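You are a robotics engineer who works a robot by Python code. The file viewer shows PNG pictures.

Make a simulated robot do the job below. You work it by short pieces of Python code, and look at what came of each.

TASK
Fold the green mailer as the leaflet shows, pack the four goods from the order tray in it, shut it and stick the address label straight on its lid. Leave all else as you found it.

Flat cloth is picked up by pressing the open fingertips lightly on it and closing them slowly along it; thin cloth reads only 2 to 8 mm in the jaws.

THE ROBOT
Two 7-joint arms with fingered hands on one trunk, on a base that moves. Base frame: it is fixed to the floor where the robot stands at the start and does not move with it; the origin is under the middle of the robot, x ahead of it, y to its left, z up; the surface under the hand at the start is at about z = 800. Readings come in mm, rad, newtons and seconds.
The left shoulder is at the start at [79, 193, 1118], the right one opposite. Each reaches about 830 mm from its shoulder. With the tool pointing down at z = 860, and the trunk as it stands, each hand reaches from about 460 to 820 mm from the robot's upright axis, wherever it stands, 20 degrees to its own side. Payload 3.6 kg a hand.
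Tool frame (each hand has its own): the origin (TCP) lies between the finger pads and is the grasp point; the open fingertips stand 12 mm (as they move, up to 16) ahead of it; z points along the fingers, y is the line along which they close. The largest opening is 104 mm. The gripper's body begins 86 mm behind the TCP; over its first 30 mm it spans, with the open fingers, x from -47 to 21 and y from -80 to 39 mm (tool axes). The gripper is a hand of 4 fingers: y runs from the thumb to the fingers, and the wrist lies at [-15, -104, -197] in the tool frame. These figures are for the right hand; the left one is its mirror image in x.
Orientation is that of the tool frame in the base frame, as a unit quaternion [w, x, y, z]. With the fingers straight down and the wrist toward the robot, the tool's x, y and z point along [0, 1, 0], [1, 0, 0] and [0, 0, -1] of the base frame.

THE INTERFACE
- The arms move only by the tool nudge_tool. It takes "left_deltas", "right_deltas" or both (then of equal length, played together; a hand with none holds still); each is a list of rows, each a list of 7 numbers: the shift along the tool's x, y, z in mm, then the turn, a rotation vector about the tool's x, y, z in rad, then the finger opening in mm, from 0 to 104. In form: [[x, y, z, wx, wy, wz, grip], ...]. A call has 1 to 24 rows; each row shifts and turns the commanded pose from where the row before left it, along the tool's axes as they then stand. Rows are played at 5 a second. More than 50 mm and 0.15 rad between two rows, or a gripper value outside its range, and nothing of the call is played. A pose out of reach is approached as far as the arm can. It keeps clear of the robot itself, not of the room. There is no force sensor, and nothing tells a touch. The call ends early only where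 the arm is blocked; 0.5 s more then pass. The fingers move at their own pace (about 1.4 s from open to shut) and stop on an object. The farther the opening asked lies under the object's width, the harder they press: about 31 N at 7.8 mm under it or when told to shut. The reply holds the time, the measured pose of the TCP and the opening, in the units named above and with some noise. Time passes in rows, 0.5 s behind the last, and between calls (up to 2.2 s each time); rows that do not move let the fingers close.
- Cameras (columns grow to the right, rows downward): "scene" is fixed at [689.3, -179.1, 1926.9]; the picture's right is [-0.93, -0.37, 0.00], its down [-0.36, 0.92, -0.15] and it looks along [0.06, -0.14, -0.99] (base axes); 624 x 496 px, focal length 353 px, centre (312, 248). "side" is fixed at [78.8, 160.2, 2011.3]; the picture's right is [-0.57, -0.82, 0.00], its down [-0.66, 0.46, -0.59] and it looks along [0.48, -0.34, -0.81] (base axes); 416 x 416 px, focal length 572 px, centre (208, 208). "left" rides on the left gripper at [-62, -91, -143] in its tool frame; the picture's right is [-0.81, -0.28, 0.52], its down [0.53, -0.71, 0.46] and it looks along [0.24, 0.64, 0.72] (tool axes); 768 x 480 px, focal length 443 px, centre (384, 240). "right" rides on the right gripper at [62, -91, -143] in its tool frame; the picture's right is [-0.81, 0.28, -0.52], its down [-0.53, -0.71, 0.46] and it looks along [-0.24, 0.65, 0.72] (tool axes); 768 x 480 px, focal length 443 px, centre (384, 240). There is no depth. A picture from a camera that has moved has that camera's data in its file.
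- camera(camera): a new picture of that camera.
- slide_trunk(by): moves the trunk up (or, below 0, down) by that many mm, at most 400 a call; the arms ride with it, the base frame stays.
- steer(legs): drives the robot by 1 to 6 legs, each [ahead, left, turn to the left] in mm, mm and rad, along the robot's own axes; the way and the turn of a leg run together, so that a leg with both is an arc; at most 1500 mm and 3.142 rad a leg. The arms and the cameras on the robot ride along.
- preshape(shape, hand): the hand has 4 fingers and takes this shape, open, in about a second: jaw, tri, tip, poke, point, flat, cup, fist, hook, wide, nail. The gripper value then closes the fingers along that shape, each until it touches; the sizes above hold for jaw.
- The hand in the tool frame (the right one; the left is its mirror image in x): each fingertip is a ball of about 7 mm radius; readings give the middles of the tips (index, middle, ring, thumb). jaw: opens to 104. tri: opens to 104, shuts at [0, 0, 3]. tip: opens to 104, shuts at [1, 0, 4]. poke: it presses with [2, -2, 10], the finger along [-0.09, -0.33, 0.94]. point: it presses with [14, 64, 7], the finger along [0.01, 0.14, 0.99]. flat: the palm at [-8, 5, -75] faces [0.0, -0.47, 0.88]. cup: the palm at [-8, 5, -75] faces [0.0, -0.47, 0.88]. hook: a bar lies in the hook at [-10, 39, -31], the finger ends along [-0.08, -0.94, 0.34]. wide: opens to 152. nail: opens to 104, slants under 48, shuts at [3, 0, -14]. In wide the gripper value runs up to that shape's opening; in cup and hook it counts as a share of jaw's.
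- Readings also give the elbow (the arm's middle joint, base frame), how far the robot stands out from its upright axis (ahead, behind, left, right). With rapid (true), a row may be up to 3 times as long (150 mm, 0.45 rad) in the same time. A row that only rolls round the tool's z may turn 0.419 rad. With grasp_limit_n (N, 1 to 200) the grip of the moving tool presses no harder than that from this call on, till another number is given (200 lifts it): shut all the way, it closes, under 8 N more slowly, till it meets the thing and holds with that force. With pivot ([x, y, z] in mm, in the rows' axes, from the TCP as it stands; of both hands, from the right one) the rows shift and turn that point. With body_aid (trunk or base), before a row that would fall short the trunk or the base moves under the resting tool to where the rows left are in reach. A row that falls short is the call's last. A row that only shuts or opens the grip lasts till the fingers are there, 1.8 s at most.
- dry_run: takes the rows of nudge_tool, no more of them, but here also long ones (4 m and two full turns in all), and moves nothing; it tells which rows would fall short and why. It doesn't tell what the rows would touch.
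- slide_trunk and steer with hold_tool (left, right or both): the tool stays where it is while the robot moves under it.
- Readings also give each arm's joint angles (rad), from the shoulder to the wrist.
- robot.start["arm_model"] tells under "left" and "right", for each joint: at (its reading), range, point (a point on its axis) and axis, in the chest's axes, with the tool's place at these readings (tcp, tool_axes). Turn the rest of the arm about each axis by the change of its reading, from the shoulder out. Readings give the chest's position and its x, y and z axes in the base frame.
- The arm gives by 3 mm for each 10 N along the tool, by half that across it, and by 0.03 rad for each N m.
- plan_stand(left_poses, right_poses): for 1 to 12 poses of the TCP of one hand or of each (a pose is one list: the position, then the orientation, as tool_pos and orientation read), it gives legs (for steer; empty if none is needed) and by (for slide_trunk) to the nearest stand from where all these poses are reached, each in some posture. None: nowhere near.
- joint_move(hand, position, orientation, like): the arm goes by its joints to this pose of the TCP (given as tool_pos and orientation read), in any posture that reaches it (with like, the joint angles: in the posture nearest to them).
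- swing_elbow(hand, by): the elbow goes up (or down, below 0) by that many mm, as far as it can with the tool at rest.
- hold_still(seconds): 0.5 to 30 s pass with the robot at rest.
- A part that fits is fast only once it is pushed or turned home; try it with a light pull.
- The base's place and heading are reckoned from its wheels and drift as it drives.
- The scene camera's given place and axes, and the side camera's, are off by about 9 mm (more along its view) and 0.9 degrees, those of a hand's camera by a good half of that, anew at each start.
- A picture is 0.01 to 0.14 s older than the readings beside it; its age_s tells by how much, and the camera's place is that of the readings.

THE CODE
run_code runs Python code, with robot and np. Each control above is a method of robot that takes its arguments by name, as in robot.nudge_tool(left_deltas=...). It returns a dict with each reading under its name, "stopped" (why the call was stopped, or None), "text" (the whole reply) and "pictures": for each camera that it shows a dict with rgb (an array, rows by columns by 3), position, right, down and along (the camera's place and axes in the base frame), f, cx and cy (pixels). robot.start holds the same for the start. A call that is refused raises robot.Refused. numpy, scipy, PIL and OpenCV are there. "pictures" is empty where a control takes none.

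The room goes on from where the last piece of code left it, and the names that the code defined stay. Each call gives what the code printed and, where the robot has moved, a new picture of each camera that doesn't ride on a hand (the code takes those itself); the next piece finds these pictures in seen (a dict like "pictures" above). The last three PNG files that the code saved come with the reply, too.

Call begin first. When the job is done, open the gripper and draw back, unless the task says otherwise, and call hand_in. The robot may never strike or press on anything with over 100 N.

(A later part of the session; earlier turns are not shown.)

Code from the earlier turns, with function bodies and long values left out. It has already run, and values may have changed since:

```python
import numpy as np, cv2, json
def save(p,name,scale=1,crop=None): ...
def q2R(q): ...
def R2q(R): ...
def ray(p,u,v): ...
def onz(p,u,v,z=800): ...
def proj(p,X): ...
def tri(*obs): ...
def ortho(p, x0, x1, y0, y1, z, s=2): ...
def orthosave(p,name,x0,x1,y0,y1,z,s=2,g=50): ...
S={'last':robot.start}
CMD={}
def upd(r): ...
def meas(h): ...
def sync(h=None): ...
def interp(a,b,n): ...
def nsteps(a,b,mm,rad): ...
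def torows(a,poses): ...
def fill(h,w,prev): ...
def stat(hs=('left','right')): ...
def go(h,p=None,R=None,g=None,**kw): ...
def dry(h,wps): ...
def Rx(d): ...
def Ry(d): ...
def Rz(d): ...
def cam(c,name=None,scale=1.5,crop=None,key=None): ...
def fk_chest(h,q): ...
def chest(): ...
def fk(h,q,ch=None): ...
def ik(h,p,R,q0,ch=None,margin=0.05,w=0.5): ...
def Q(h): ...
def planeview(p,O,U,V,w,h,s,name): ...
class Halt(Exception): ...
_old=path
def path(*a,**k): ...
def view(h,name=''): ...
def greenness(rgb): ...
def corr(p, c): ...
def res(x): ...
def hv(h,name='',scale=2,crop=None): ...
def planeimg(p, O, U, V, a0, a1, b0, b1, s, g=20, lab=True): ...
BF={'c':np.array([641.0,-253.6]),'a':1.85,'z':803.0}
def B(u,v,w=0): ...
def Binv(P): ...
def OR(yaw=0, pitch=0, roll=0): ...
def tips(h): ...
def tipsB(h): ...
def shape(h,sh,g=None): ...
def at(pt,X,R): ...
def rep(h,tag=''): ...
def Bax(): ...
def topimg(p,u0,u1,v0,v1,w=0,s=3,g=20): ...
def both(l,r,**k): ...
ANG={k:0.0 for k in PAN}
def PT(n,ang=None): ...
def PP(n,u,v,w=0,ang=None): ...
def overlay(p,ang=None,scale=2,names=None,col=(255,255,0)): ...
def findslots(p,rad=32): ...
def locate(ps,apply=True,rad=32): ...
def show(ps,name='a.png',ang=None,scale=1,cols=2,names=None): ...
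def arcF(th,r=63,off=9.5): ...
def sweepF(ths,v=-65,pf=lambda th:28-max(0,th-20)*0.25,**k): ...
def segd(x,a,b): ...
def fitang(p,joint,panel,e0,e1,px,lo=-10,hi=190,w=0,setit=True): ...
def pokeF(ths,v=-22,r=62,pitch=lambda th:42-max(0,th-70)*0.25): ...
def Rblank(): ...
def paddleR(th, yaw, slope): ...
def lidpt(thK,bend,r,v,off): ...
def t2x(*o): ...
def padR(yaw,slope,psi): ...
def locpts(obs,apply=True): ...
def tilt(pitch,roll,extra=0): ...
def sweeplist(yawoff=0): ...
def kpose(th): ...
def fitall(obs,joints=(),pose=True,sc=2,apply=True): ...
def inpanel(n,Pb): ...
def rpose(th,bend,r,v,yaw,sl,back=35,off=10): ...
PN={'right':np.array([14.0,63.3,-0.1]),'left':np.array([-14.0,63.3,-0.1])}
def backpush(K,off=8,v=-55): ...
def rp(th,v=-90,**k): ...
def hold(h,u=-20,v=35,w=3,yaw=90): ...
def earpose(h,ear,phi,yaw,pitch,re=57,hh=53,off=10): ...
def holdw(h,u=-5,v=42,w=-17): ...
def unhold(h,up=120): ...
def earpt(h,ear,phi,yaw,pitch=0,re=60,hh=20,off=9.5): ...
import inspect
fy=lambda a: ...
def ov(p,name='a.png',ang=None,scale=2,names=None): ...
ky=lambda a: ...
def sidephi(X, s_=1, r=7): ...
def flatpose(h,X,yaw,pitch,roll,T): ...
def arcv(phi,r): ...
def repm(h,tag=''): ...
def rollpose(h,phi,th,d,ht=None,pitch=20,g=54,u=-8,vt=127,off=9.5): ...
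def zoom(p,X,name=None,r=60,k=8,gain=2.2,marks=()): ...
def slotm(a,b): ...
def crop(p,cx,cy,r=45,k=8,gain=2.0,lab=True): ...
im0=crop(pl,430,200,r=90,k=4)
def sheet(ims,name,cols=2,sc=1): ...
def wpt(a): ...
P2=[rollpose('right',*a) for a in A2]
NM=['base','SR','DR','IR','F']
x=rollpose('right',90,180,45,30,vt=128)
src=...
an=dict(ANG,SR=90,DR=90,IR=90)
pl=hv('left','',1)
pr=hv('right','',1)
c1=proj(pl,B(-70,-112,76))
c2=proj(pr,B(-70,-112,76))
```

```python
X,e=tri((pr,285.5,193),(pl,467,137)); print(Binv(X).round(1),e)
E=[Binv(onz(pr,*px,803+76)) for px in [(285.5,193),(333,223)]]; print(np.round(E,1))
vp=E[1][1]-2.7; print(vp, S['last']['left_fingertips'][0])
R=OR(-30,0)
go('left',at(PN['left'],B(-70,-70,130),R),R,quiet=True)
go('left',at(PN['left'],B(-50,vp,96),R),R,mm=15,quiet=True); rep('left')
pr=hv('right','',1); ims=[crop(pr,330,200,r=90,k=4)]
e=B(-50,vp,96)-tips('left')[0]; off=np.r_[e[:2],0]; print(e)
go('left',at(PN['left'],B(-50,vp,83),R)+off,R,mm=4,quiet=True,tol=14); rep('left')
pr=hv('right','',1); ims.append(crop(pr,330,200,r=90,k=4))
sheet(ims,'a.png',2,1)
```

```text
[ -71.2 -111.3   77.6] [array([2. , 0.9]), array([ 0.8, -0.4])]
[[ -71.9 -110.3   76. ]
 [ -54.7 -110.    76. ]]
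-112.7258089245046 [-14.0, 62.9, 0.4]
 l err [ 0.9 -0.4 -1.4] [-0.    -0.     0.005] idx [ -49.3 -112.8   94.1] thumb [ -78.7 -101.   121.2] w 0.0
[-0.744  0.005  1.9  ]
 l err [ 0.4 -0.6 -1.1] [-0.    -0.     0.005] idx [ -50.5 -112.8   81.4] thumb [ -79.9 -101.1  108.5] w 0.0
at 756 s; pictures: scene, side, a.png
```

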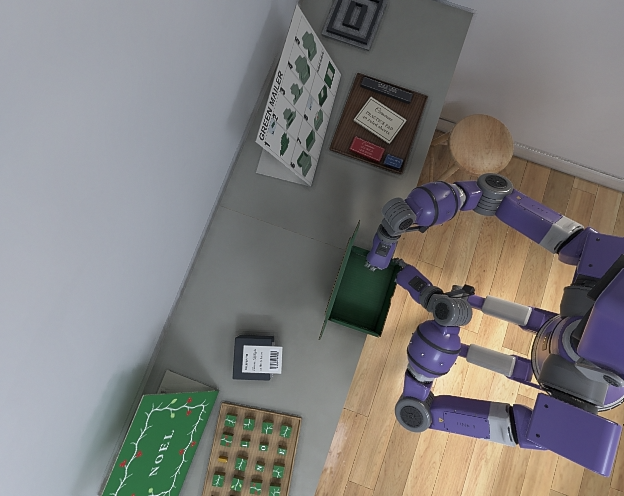

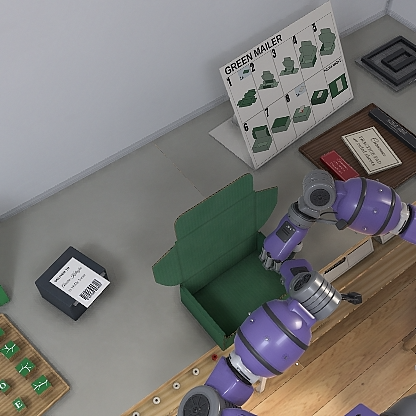

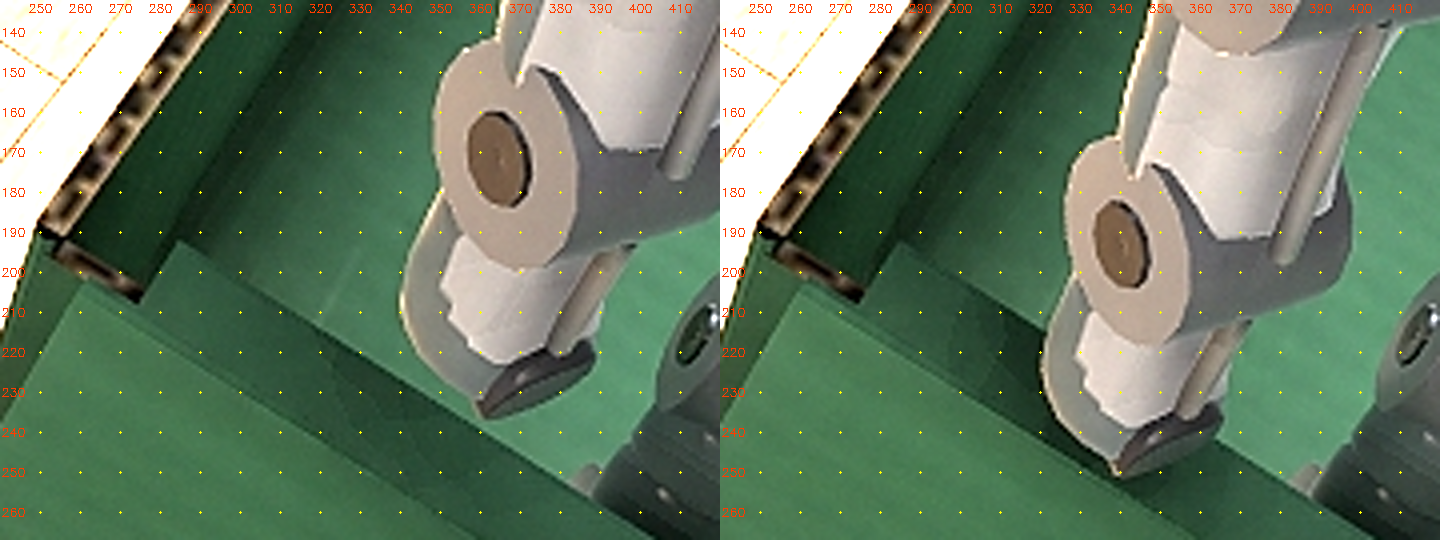

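```python
vp+=2.0
go('left',at(PN['left'],B(-50,vp,85),R)+off,R,mm=4,quiet=True,tol=14); rep('left')
ims=[]
for w in (76,71,67):
    go('left',at(PN['left'],B(-50,vp,w),R)+off,R,mm=3,quiet=True,tol=14); rep('left'); repm('right')
    pr=hv('right','',1); ims.append(crop(pr,330,200,r=90,k=4))
go('right',g=12,quiet=True); go('right',g=24,quiet=True); rep('left'); repm('right')
pr=hv('right','',1); ims.append(crop(pr,330,200,r=90,k=4))
sheet(ims,'a.png',2,1)
go('left',at(PN['left'],B(-50,vp,96),R)+off,R,mm=5,quiet=True,tol=14)
go('left',B(-30,30,140),OR(-70,0),quiet=True)
go('left',B(-10,40,110),OR(-80,0),quiet=True)
pl=hv('left','b.png',2)
sheet([zoom(pl,B(a*40.4,-111,0),r=45,gain=3) for a in (-1,1)],'c.png',2,1)
```

```text
l err [ 0.4 -1.2  0.2] [-0.002 -0.001  0.005] idx [ -50.5 -111.4   84.8] thumb [-80.  -99.6 111.9] w 0.0
 l err [ 1.4 -1.   2.2] [-0.008 -0.01   0.002] idx [ -48.3 -112.6   79.4] thumb [-79.3 -99.3 105.2] w 0.0
 r err [-0.5  0.1 -1.9] [0.001 0.002 0.001] tips [[-12.0, -105.0, 33.0], [2.0, -104.0, 32.0], [19.0, -103.0, 36.0], [-9.0, -123.0, 35.0]] w 8.5
 l err [ 0.9 -1.7  4.7] [-0.016 -0.019  0.001] idx [ -47.8 -113.5   79.3] thumb [-80.1 -99.8 103.2] w 96.0
 r err [-0.6 -0.1 -1.8] [0.001 0.002 0.001] tips [[-13.0, -105.0, 33.0], [2.0, -104.0, 32.0], [19.0, -103.0, 37.0], [-7.0, -124.0, 35.0]] w 8.5
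 l err [ 1.4 -2.7  7.4] [-0.024 -0.033  0.001] idx [ -47.7 -114.2   78. ] thumb [ -80.  -100.6  102.4] w 0.0
 r err [-0.   0.  -1.7] [ 0.001 -0.    -0.001] tips [[-15.0, -106.0, 33.0], [2.0, -104.0, 32.0], [19.0, -103.0, 35.0], [-8.0, -124.0, 36.0]] w 7.7
 l err [ 3.  -3.   8.6] [-0.025 -0.036  0.004] idx [ -46.5 -113.3   79.3] thumb [ -78.5 -100.9  103.6] w 0.0
 r err [-1.6 -0.7  0.8] [0.001 0.002 0.003] tips [[-16.0, -97.0, 33.0], [2.0, -97.0, 34.0], [17.0, -96.0, 37.0], [-10.0, -135.0, 37.0]] w 25.9
at 766 s; pictures: scene, side, a.png, b.png, c.png
```

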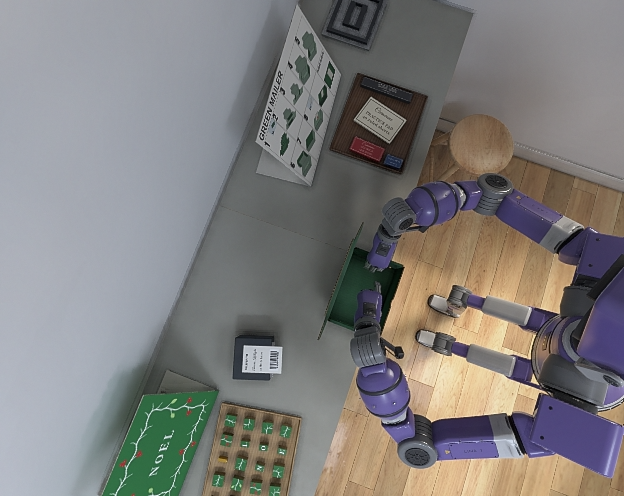

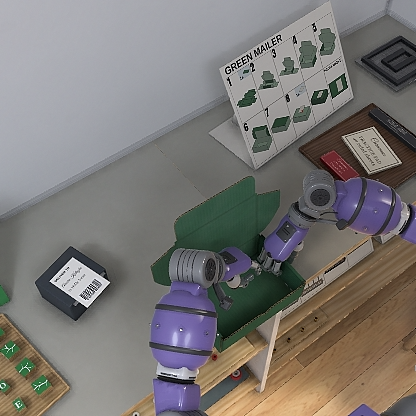

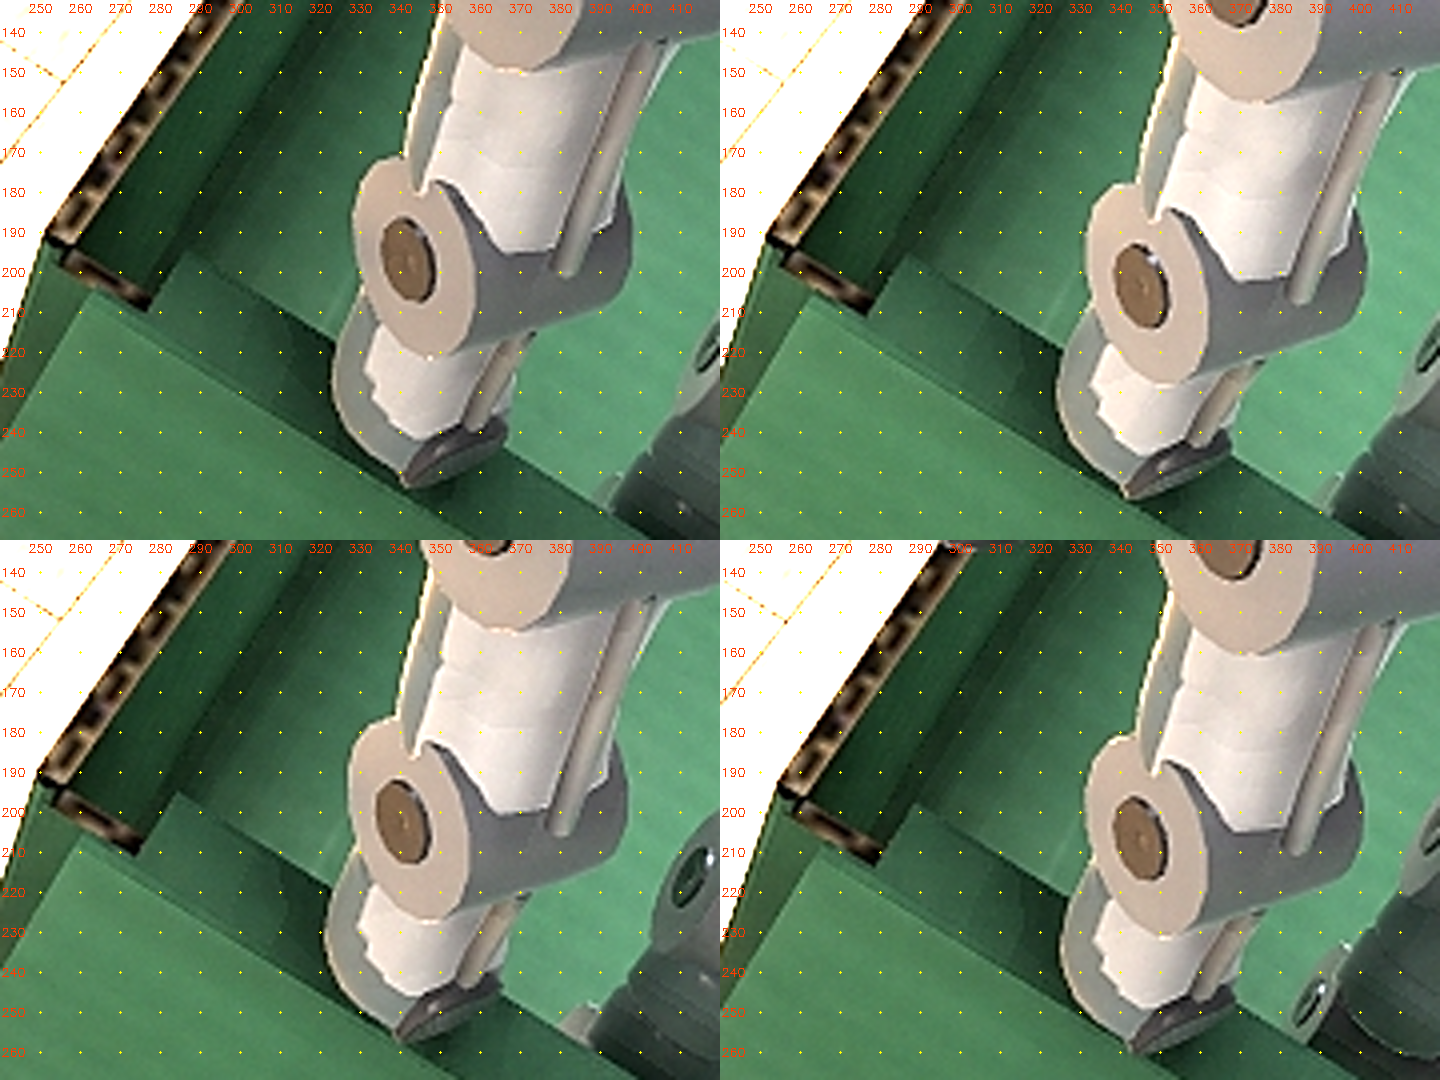

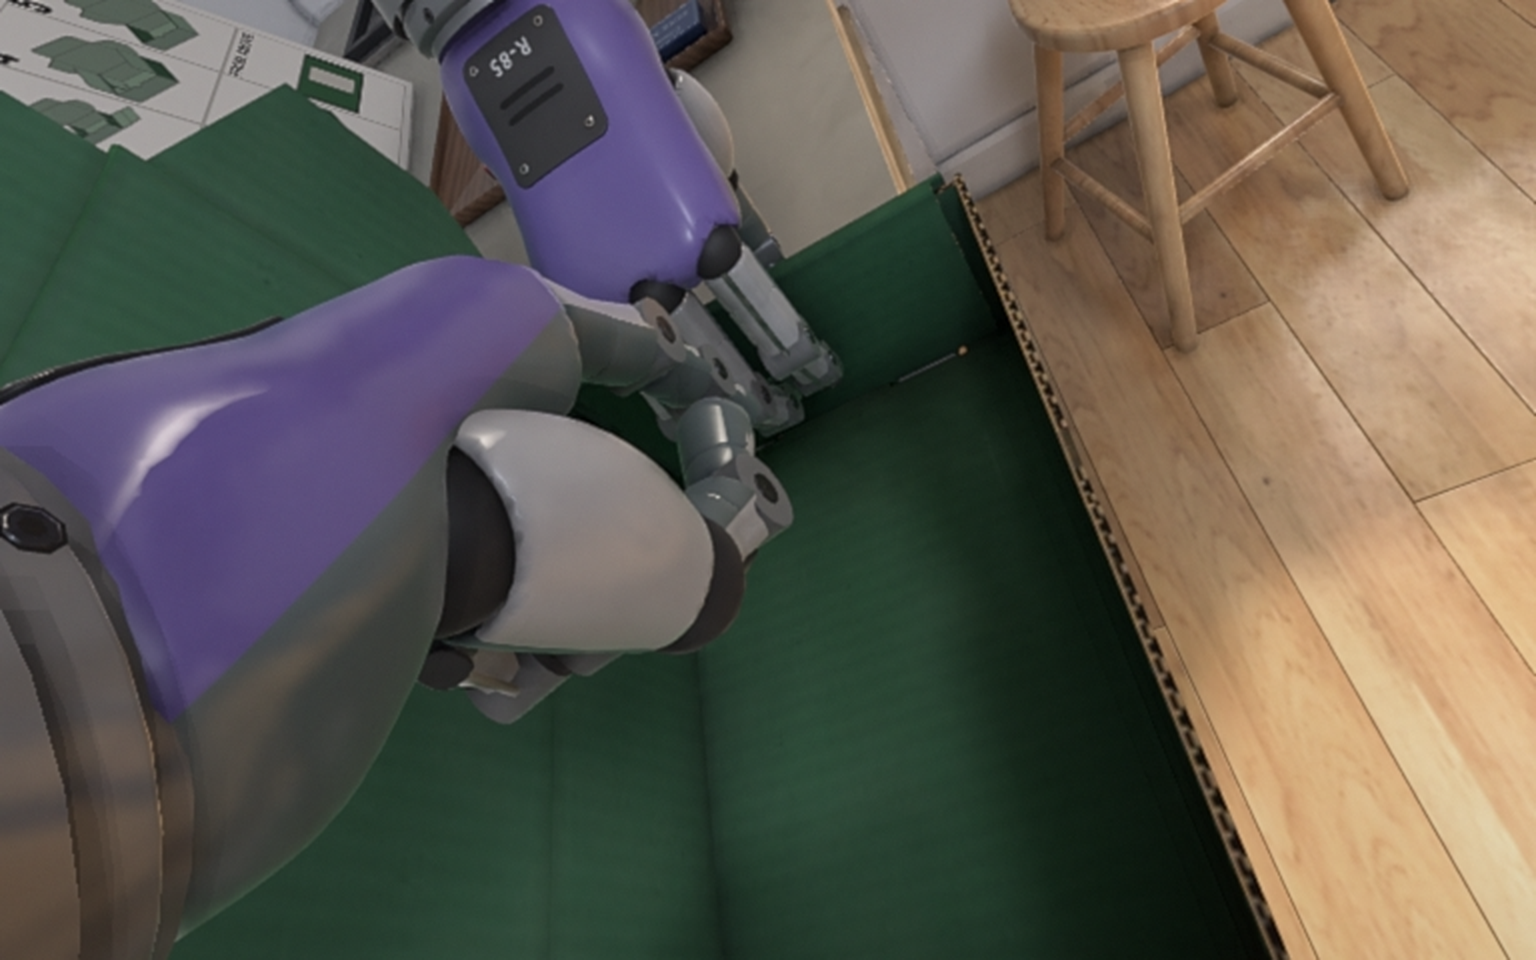

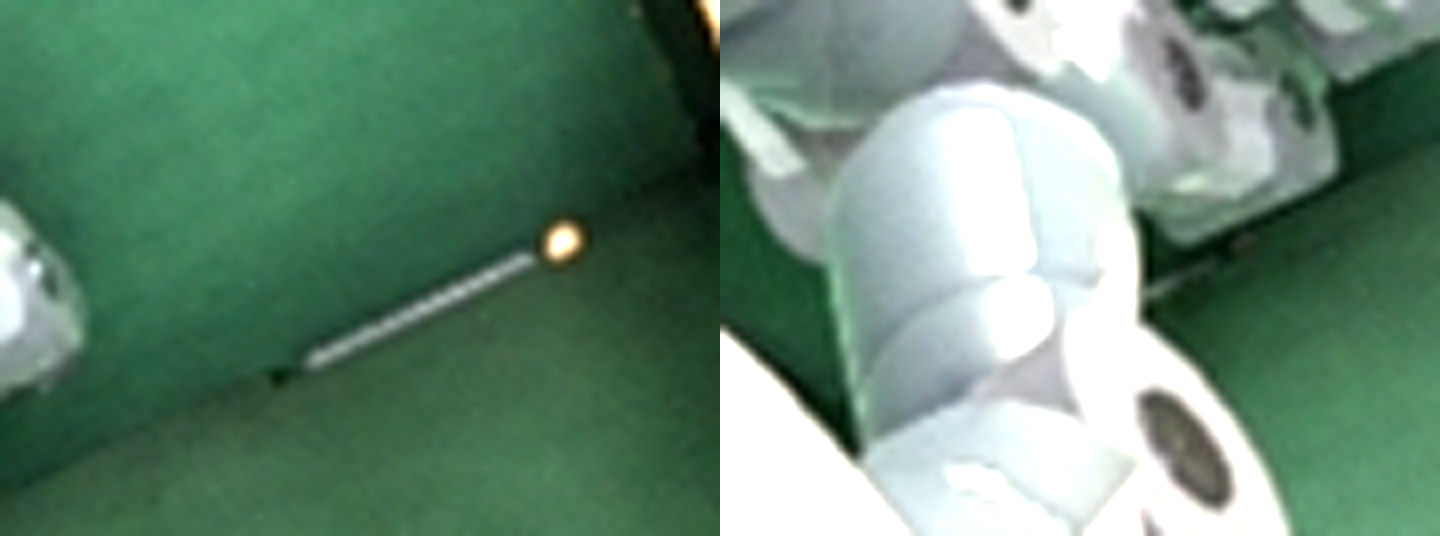

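```python
go('right',g=44,quiet=True); repm('right')
go('left',B(-20,90,150),OR(-70,0),quiet=True)
go('right',CMD['right'][0]+[0,0,90],mm=15,quiet=True)
go('right',B(-30,-170,170),OR(70,0),quiet=True)
shape('right','point',0)
ANG.update(SR=90,DR=90,IR=90,eFR=90,eKR=90)
pl=hv('left','',1); pr=hv('right','',1); NB=['base','F','K','lid','DL','DR','T','wL','wR']; ov(pl,'a.png',names=NB); ov(pr,'b.png',names=NB)
```

```text
r err [-2.  -0.5 -0.3] [0.001 0.004 0.002] tips [[-16.0, -87.0, 31.0], [1.0, -86.0, 31.0], [17.0, -86.0, 35.0], [-10.0, -145.0, 38.0]] w 44.8
at 773 s; pictures: scene, side, a.png, b.png
```

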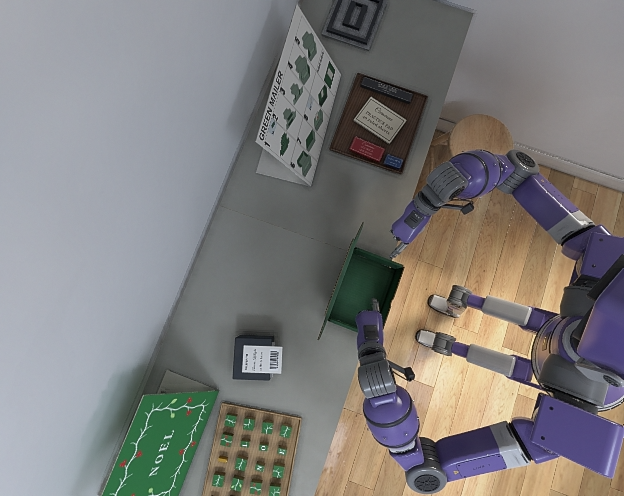

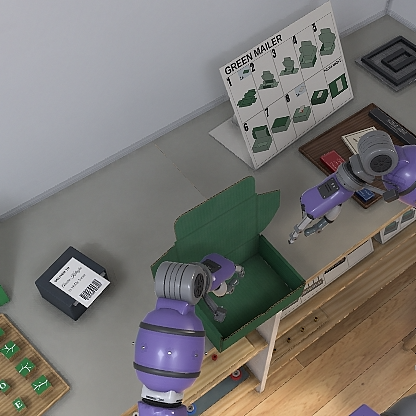

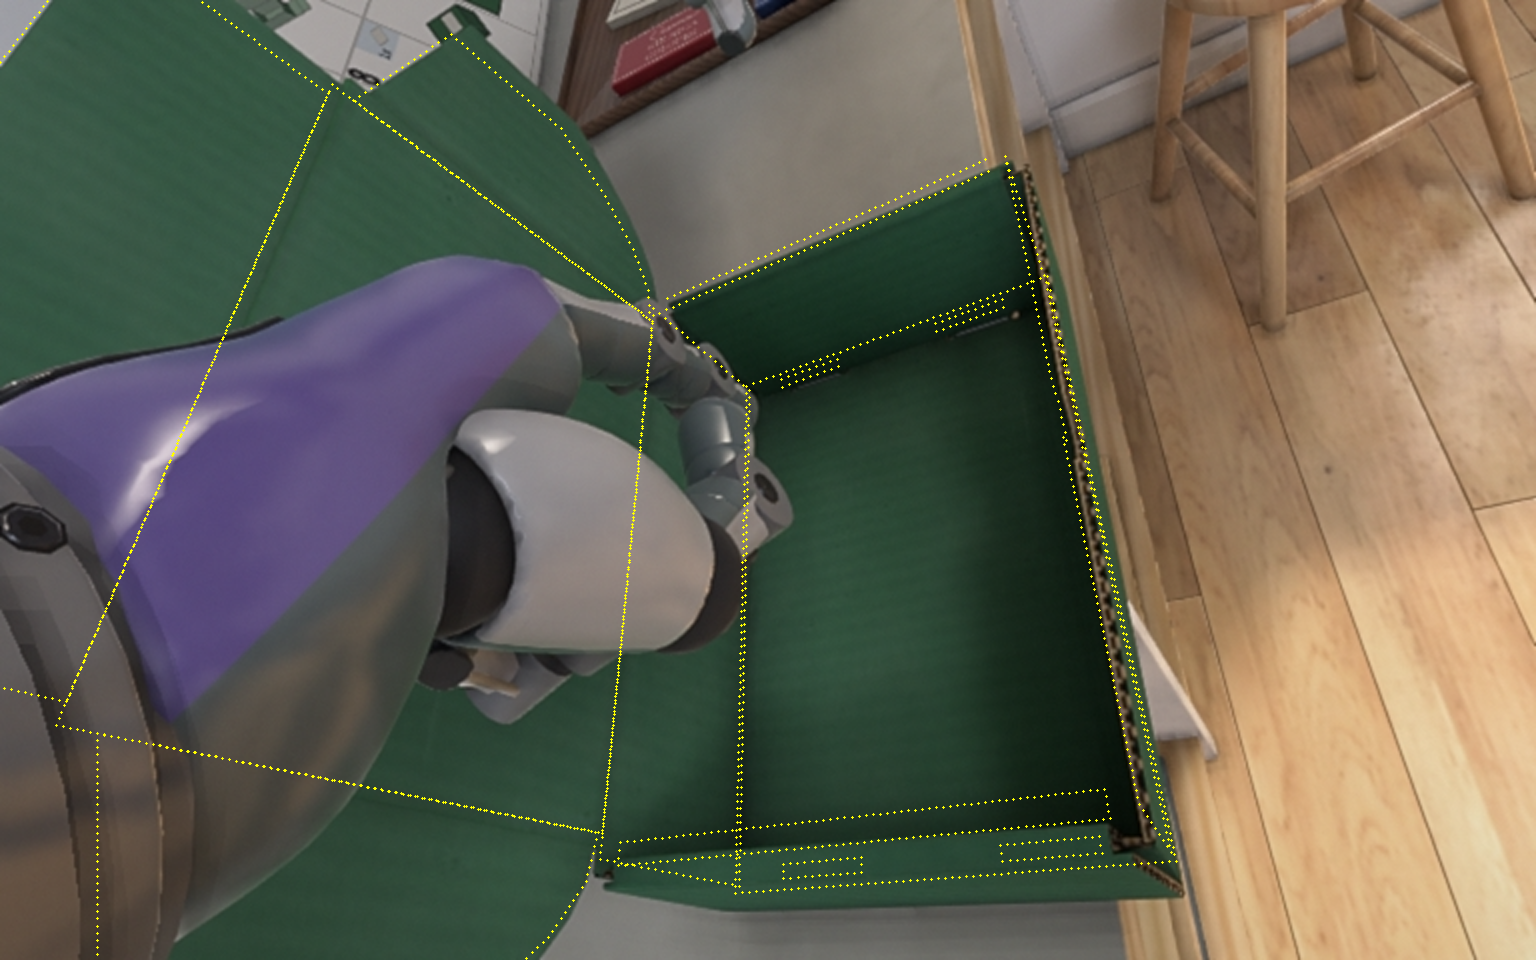

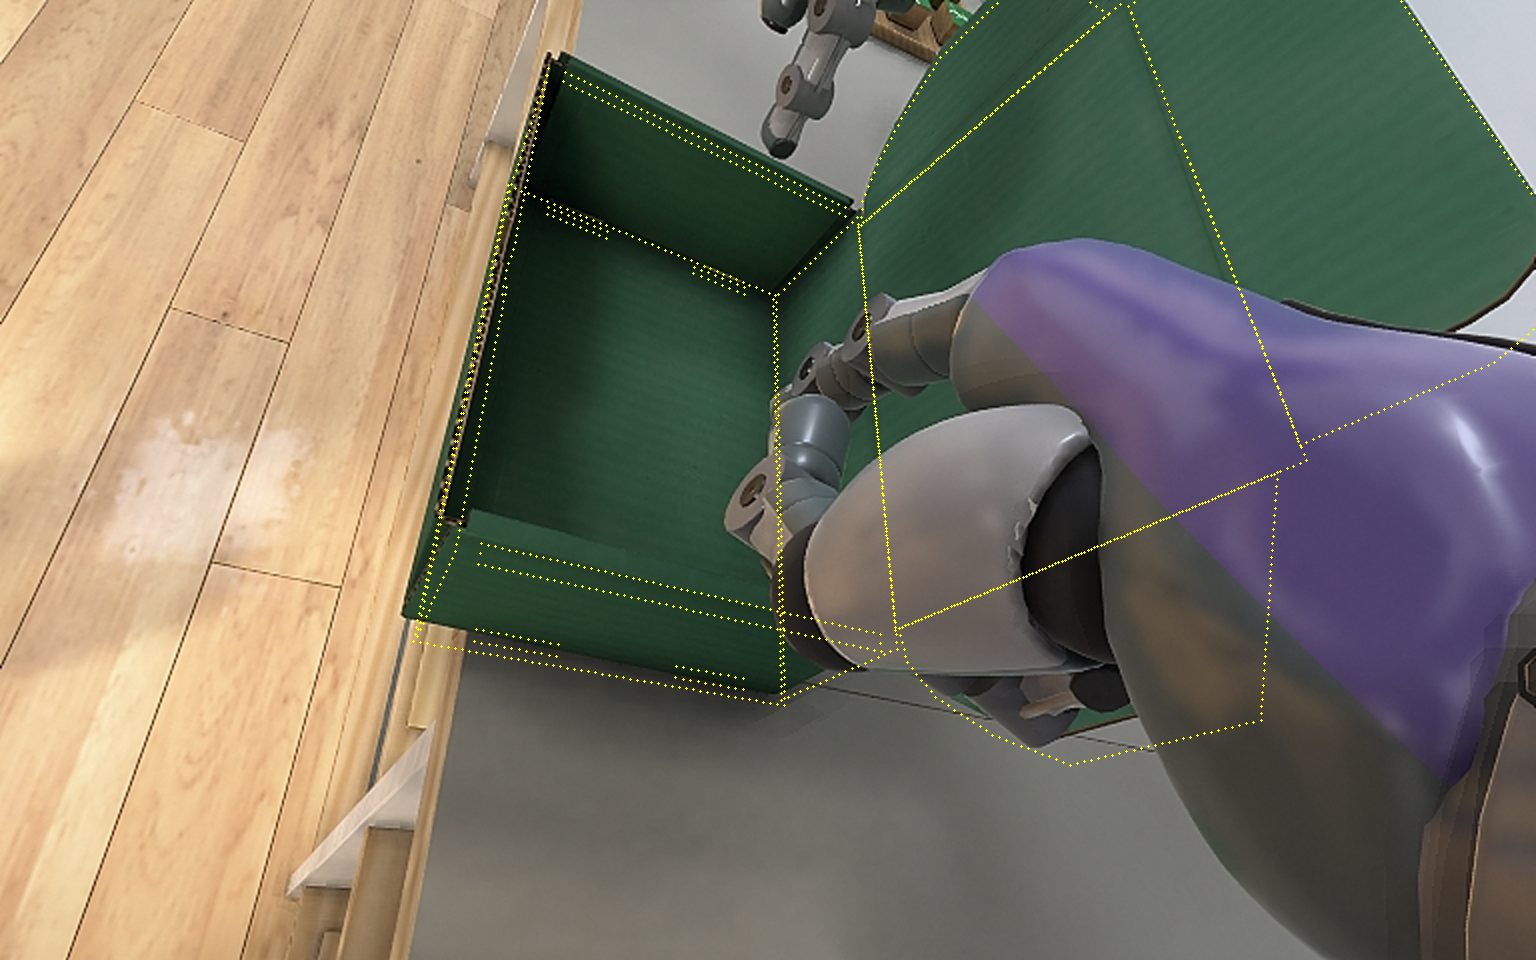

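```python
fitall([(pr,(403,614),'base',(-78,-118.5,-2)),(pr,(778,694),'base',(78,-118.5,-2)),(pl,(1183,895),'base',(-78,118.5,-2)),(pl,(730,911),'base',(78,118.5,-2)),(pr,(441,517),'F',(-149,-115)),(pr,(550,60),'F',(-149,115)),(pl,(1148,840),'F',(-149,115)),(pl,(1027,170),'F',(-149,-115))],joints=('F',))
def tipp(h,X,R): return (at(PN[h],X,R),R,None)
RL=OR(-20,10); RR=OR(20,10)
path(L=[tipp('left',B(-105,95,130),RL),tipp('left',B(-100,92,28),RL)],Rr=[tipp('right',B(-105,-95,130),RR),tipp('right',B(-100,-92,28),RR)],quiet=True)
new=dict(BF,c=np.array([570,BF['c'][1]]),a=0.5); BF.update(new)
path(L=[tipp('left',B(-86.5,92,28),RL)],Rr=[tipp('right',B(-86.5,-92,28),RR)],mm=5,quiet=True); rep('left'); rep('right')
path(L=[tipp('left',B(-105,92,30),RL),tipp('left',B(-105,95,130),RL),(B(-30,110,160),OR(-70,0),None)],Rr=[tipp('right',B(-105,-92,30),RR),tipp('right',B(-105,-95,130),RR),(B(-30,-150,160),OR(70,0),None)],quiet=True)
pl=hv('left','',1); pr=hv('right','',1); ov(pl,'a.png',names=NB); ov(pr,'b.png',names=NB)
```

```text
pose [ 533.5 -257.2] 0.97 {'F': np.float64(84.2)} res [-1.  3.  0.  2.  0.  2. -0.  0. -0.  2.  0. -2.  0.  2. -1. -2.]
left hand would fall short: row 7, 8 (row 7: joint 4 at its end (1 is at the shoulder); short by 21.0 mm and 0.105 rad; the last pose is in reach with the trunk moved by 50.0 mm; with body_aid the robot looks for a place from which the rows are in reach)
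right hand would fall short: row 6, 7, 8 (row 6: joint 4 at its end (1 is at the shoulder); short by 4.0 mm and 0.017 rad; the last pose is in reach with the trunk moved by 50.0 mm; with body_aid the robot looks for a place from which the rows are in reach)
left fingertips at the last pose, as now bent (base frame): [[431.0, -167.0, 830.0], [365.0, -119.0, 874.0], [367.0, -104.0, 879.0], [397.0, -160.0, 851.0]]
right fingertips at the last pose, as now bent (base frame): [[433.0, -352.0, 830.0], [369.0, -402.0, 875.0], [370.0, -417.0, 880.0], [398.0, -361.0, 852.0]]
Traceback (most recent call last):
  File "code143", line 4, in <module>
    path(L=[tipp('left',B(-105,95,130),RL),tipp('left',B(-100,92,28),RL)],Rr=[tipp('right',B(-105,-95,130),RR),tipp('right',B(-100,-92,28),RR)],quiet=True)
    ~~~~^^^^^^^^^^^^^^^^^^^^^^^^^^^^^^^^^^^^^^^^^^^^^^^^^^^^^^^^^^^^^^^^^^^^^^^^^^^^^^^^^^^^^^^^^^^^^^^^^^^^^^^^^^^^^^^^^^^^^^^^^^^^^^^^^^^^^^^^^^^^^^^^^^^
  File "code10", line 8, in path
    with contextlib.redirect_stdout(buf): return _old(*a,**k)
                                                 ~~~~^^^^^^^^
Halt: dry run falls short (chunk at row 0 of 12)
at 773 s; pictures: scene, side
```

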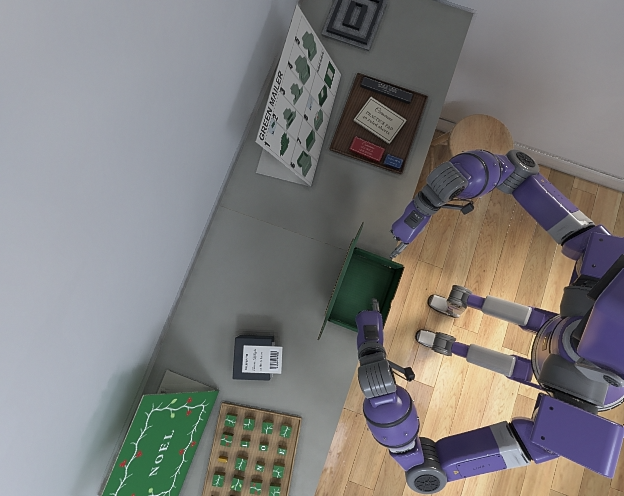

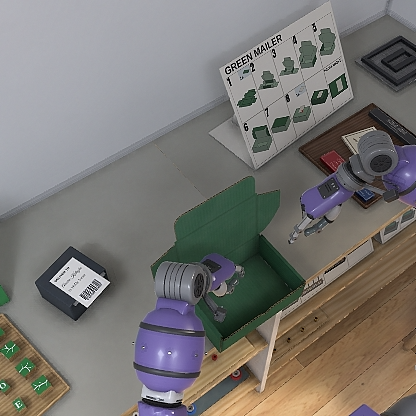

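```python
path(L=[(B(-30,90,170),OR(-50,0),None)],Rr=[(B(-30,-210,170),OR(50,0),None)],quiet=True)
upd(robot.steer(legs=[[-60,55,0]])); sync('left'); sync('right')
print([l for l in S['last']['text'].split('\n') if l.startswith(('robot x','chest p'))])
RL=OR(-25,5); RR=OR(25,5)
path(L=[tipp('left',B(-108,95,130),RL),tipp('left',B(-105,92,28),RL)],Rr=[tipp('right',B(-108,-95,130),RR),tipp('right',B(-105,-92,28),RR)],quiet=True)
BF.update(c=np.array([570,BF['c'][1]]),a=0.5)
path(L=[tipp('left',B(-86.5,92,28),RL)],Rr=[tipp('right',B(-86.5,-92,28),RR)],mm=5,quiet=True); rep('left'); rep('right')
path(L=[tipp('left',B(-105,92,30),RL),tipp('left',B(-105,95,130),RL),(B(-40,130,160),OR(-60,0),None)],Rr=[tipp('right',B(-105,-92,30),RR),tipp('right',B(-105,-95,130),RR),(B(-40,-150,160),OR(60,0),None)],quiet=True)
pl=hv('left','',1); pr=hv('right','',1); ov(pl,'a.png',names=NB); ov(pr,'b.png',names=NB)
```

```text
['robot x, y, heading: [-66.3, -256.2, 0.004]', 'chest position: [-6.6, -259.0, 1135.2]']
 l err [ 0.3 -0.6  1.4] [ 0.001  0.    -0.001] idx [-88.1  91.9  29.4] thumb [-119.   101.4   53.1] w 96.0
 r err [ 1.4 -0.3 -0.2] [0.004 0.007 0.001] idx [-86.4 -92.8  26.9] thumb [-118.1 -103.9   52. ] w 95.8
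at 784 s; pictures: scene, side, a.png, b.png
```

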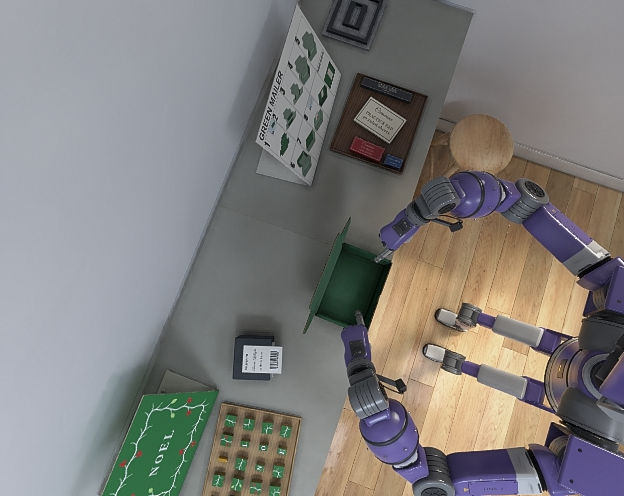

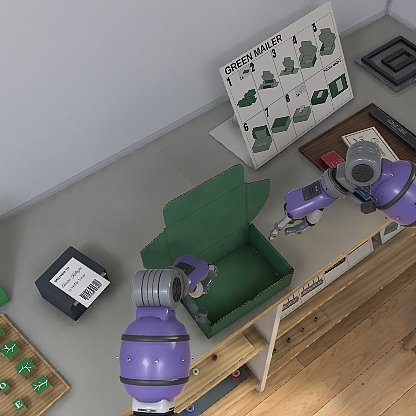

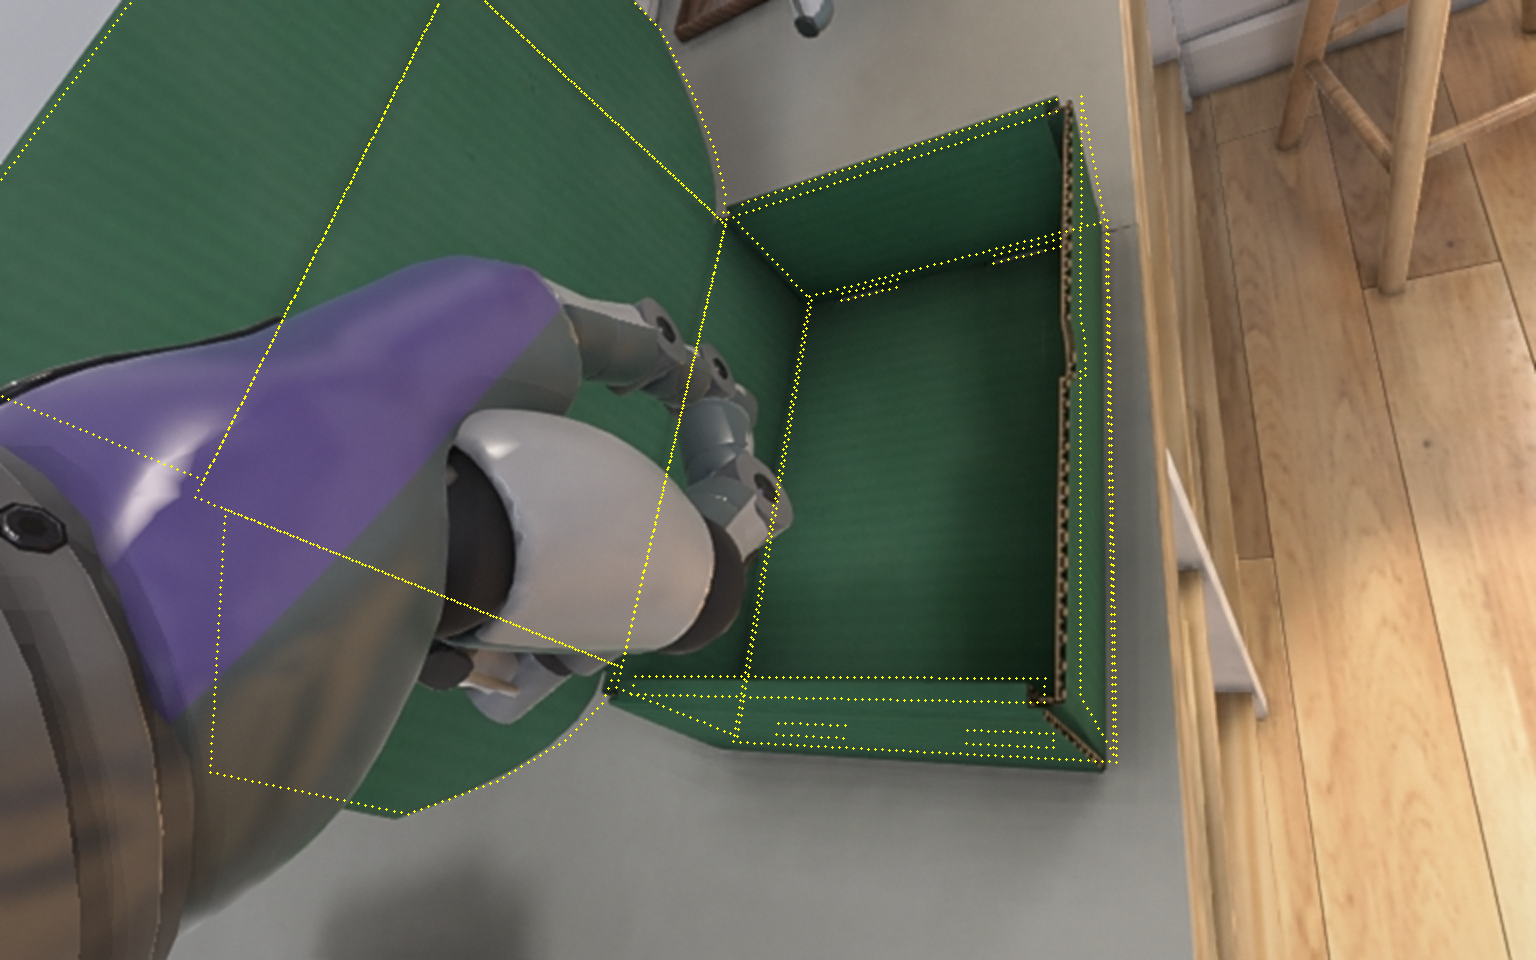

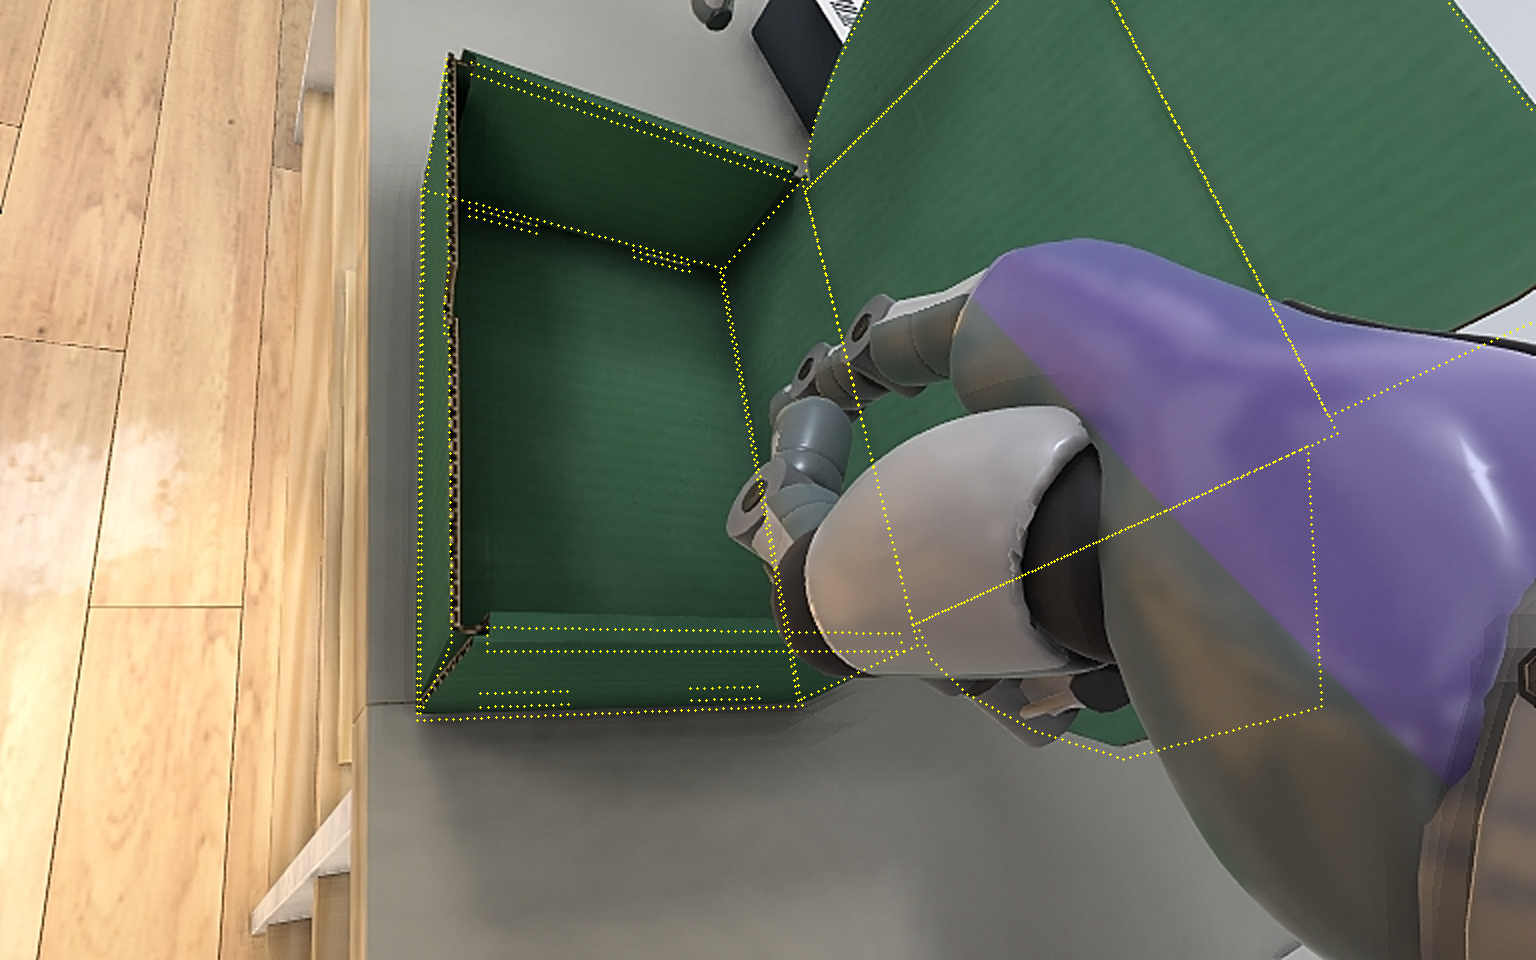

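```python
fitall([(pr,(420,713),'base',(-78,-118.5,-2)),(pr,(800,703),'base',(78,-118.5,-2)),(pl,(1104,769),'base',(-78,118.5,-2)),(pl,(724,748),'base',(78,118.5,-2)),(pr,(455,629),'F',(-149,-115,-1)),(pr,(451,55),'F',(-149,115,-1)),(pl,(1062,702),'F',(-149,115,-1)),(pl,(1069,102),'F',(-149,-115,-1))],joints=('F',))
print(Binv(onz(pr,491/2,612/2,803+74.5)),Binv(onz(pr,770/2,618/2,803+74.5)),Binv(onz(pl,1026/2,680/2,803+74.5)),Binv(onz(pl,640/2,676/2,803+74.5)))
RL=OR(-45,0); RR=OR(45,0)
path(L=[tipp('left',B(20,112,100),RL)],Rr=[tipp('right',B(20,-112,100),RR)],quiet=True); rep('left'); rep('right')
oL=np.r_[(B(20,112,100)-tips('left')[0])[:2],0]; oR=np.r_[(B(20,-112,100)-tips('right')[0])[:2],0]
path(L=[tipp('left',B(20,112,85)+oL,RL)],Rr=[tipp('right',B(20,-112,85)+oR,RR)],mm=6,quiet=True); rep('left'); rep('right')
pl=hv('left','',1); pr=hv('right','',1); sheet([crop(pl,*proj(pl,B(20,112,78)),r=90,k=4),crop(pr,*proj(pr,B(20,-112,78)),r=90,k=4)],'a.png')
```

```text
pose [ 573.5 -255. ] -0.05 {'F': np.float64(84.4)} res [-1.  2.  4.  1.  2.  3. -1.  0.  2.  2.  3.  1.  1.  2.  4.  1.]
[ -75.608 -110.225   74.5  ] [  14.755 -109.122   74.5  ] [-73.696 109.15   74.5  ] [ 64.336 109.933  74.5  ]
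 l err [3.  0.6 0.3] [-0.004  0.005  0.001] idx [ 21.6 113.9 100.6] thumb [ -2.4 132.1 127. ] w 96.0
 r err [ 1.   0.5 -1.8] [-0.001 -0.002 -0.004] idx [  20.1 -112.6   97.6] thumb [  -4.9 -131.8  125.3] w 95.8
 l err [ 1.2 -1.3 -0.2] [-0.002  0.006  0.001] idx [ 18.2 110.1  84.9] thumb [ -5.8 128.3 111.4] w 96.0
 r err [0.4 1.9 0.8] [-0.001 -0.002 -0.002] idx [  19.4 -110.6   85.2] thumb [  -5.6 -129.8  112.9] w 95.8
at 786 s; pictures: scene, side, a.png
```

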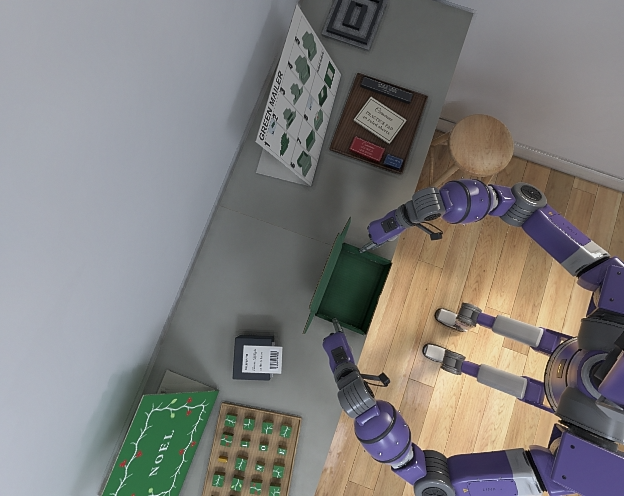

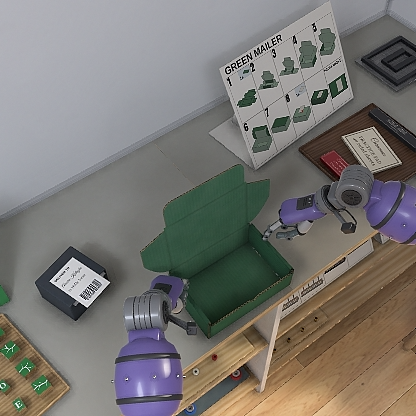

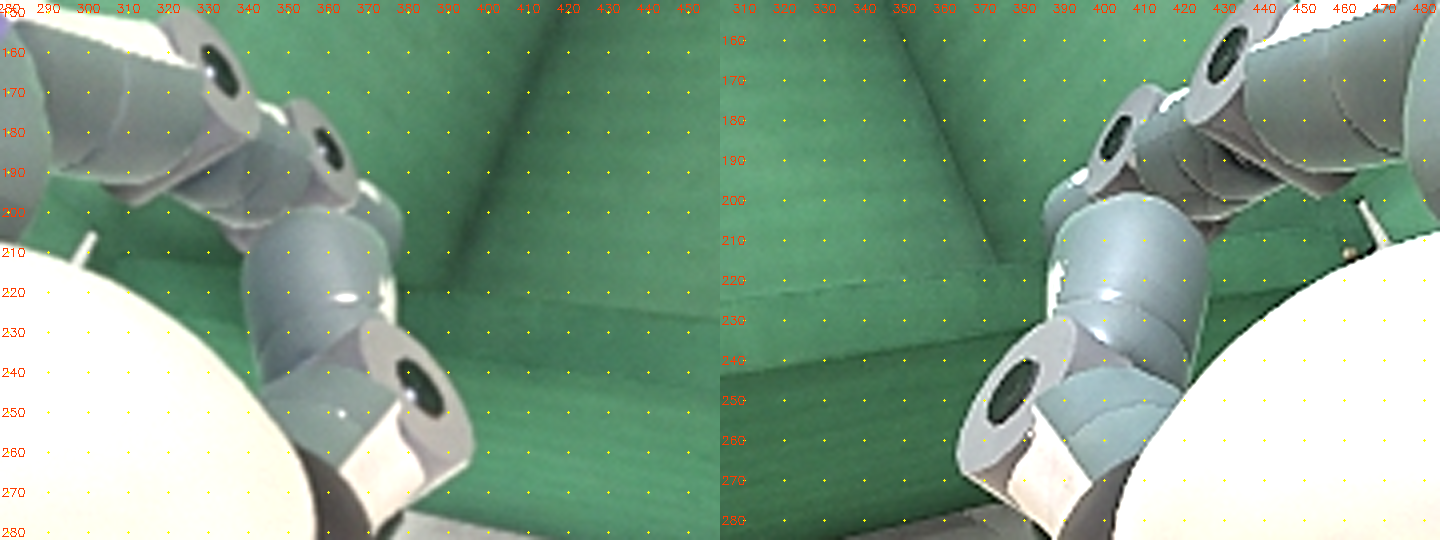

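```python
oL=oL+[0,3,0]; oR=oR+[0,-2.6,0]
path(L=[tipp('left',B(20,112,84)+oL,RL)],Rr=[tipp('right',B(20,-112,84)+oR,RR)],mm=6,quiet=True); rep('left'); rep('right')
path(L=[tipp('left',B(20,112,76)+oL,RL)],Rr=[tipp('right',B(20,-112,76)+oR,RR)],mm=3,quiet=True); rep('left'); rep('right')
path(L=[tipp('left',B(19,112.5,68)+oL,RL)],Rr=[tipp('right',B(19,-112.5,68)+oR,RR)],mm=3,quiet=True,tol=14); rep('left'); rep('right')
upd(robot.hold_still(seconds=1))
path(L=[tipp('left',B(20,112,100)+oL,RL)],Rr=[tipp('right',B(20,-112,100)+oR,RR)],mm=8,quiet=True)
path(L=[(B(-30,190,170),OR(-60,0),None)],Rr=[(B(-10,-20,110),OR(70,0),None)],quiet=True)
pr=hv('right','',1); ims=[zoom(pr,B(a*40.4,111,0),r=45,gain=3) for a in (-1,1)]
path(L=[(B(-10,20,110),OR(-70,0),None)],Rr=[(B(-30,-190,170),OR(60,0),None)],quiet=True)
pl=hv('left','',1); ims+=[zoom(pl,B(a*40.4,-111,0),r=45,gain=3) for a in (-1,1)]
sheet(ims,'a.png')
```

```text
l err [ 0.8  0.4 -0.9] [-0.002  0.006  0.001] idx [ 17.8 114.8  83.2] thumb [ -6.2 133.  109.7] w 96.0
 r err [-0.4 -0.9 -0.6] [-0.001 -0.002 -0.002] idx [  18.6 -116.    82.8] thumb [  -6.3 -135.2  110.5] w 95.8
 l err [0.8 0.1 2.8] [-0.008 -0.006 -0.001] idx [ 18.9 113.5  79.3] thumb [ -6.6 132.8 105.8] w 0.0
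 r err [0.4 0.9 2.5] [ 0.01  -0.008 -0.002] idx [  20.8 -114.4   79.3] thumb [  -5.7 -133.7  106. ] w 0.0
 l err [ 2.8 -0.9  6.4] [-0.023 -0.018 -0.001] idx [ 21.6 111.5  76.9] thumb [ -5.9 132.7 102. ] w 0.0
 r err [1.2 0.7 7.3] [ 0.024 -0.021 -0.002] idx [  21.1 -113.1   78.3] thumb [  -6.3 -134.8  103.4] w 0.0
at 794 s; pictures: scene, side, a.png
```

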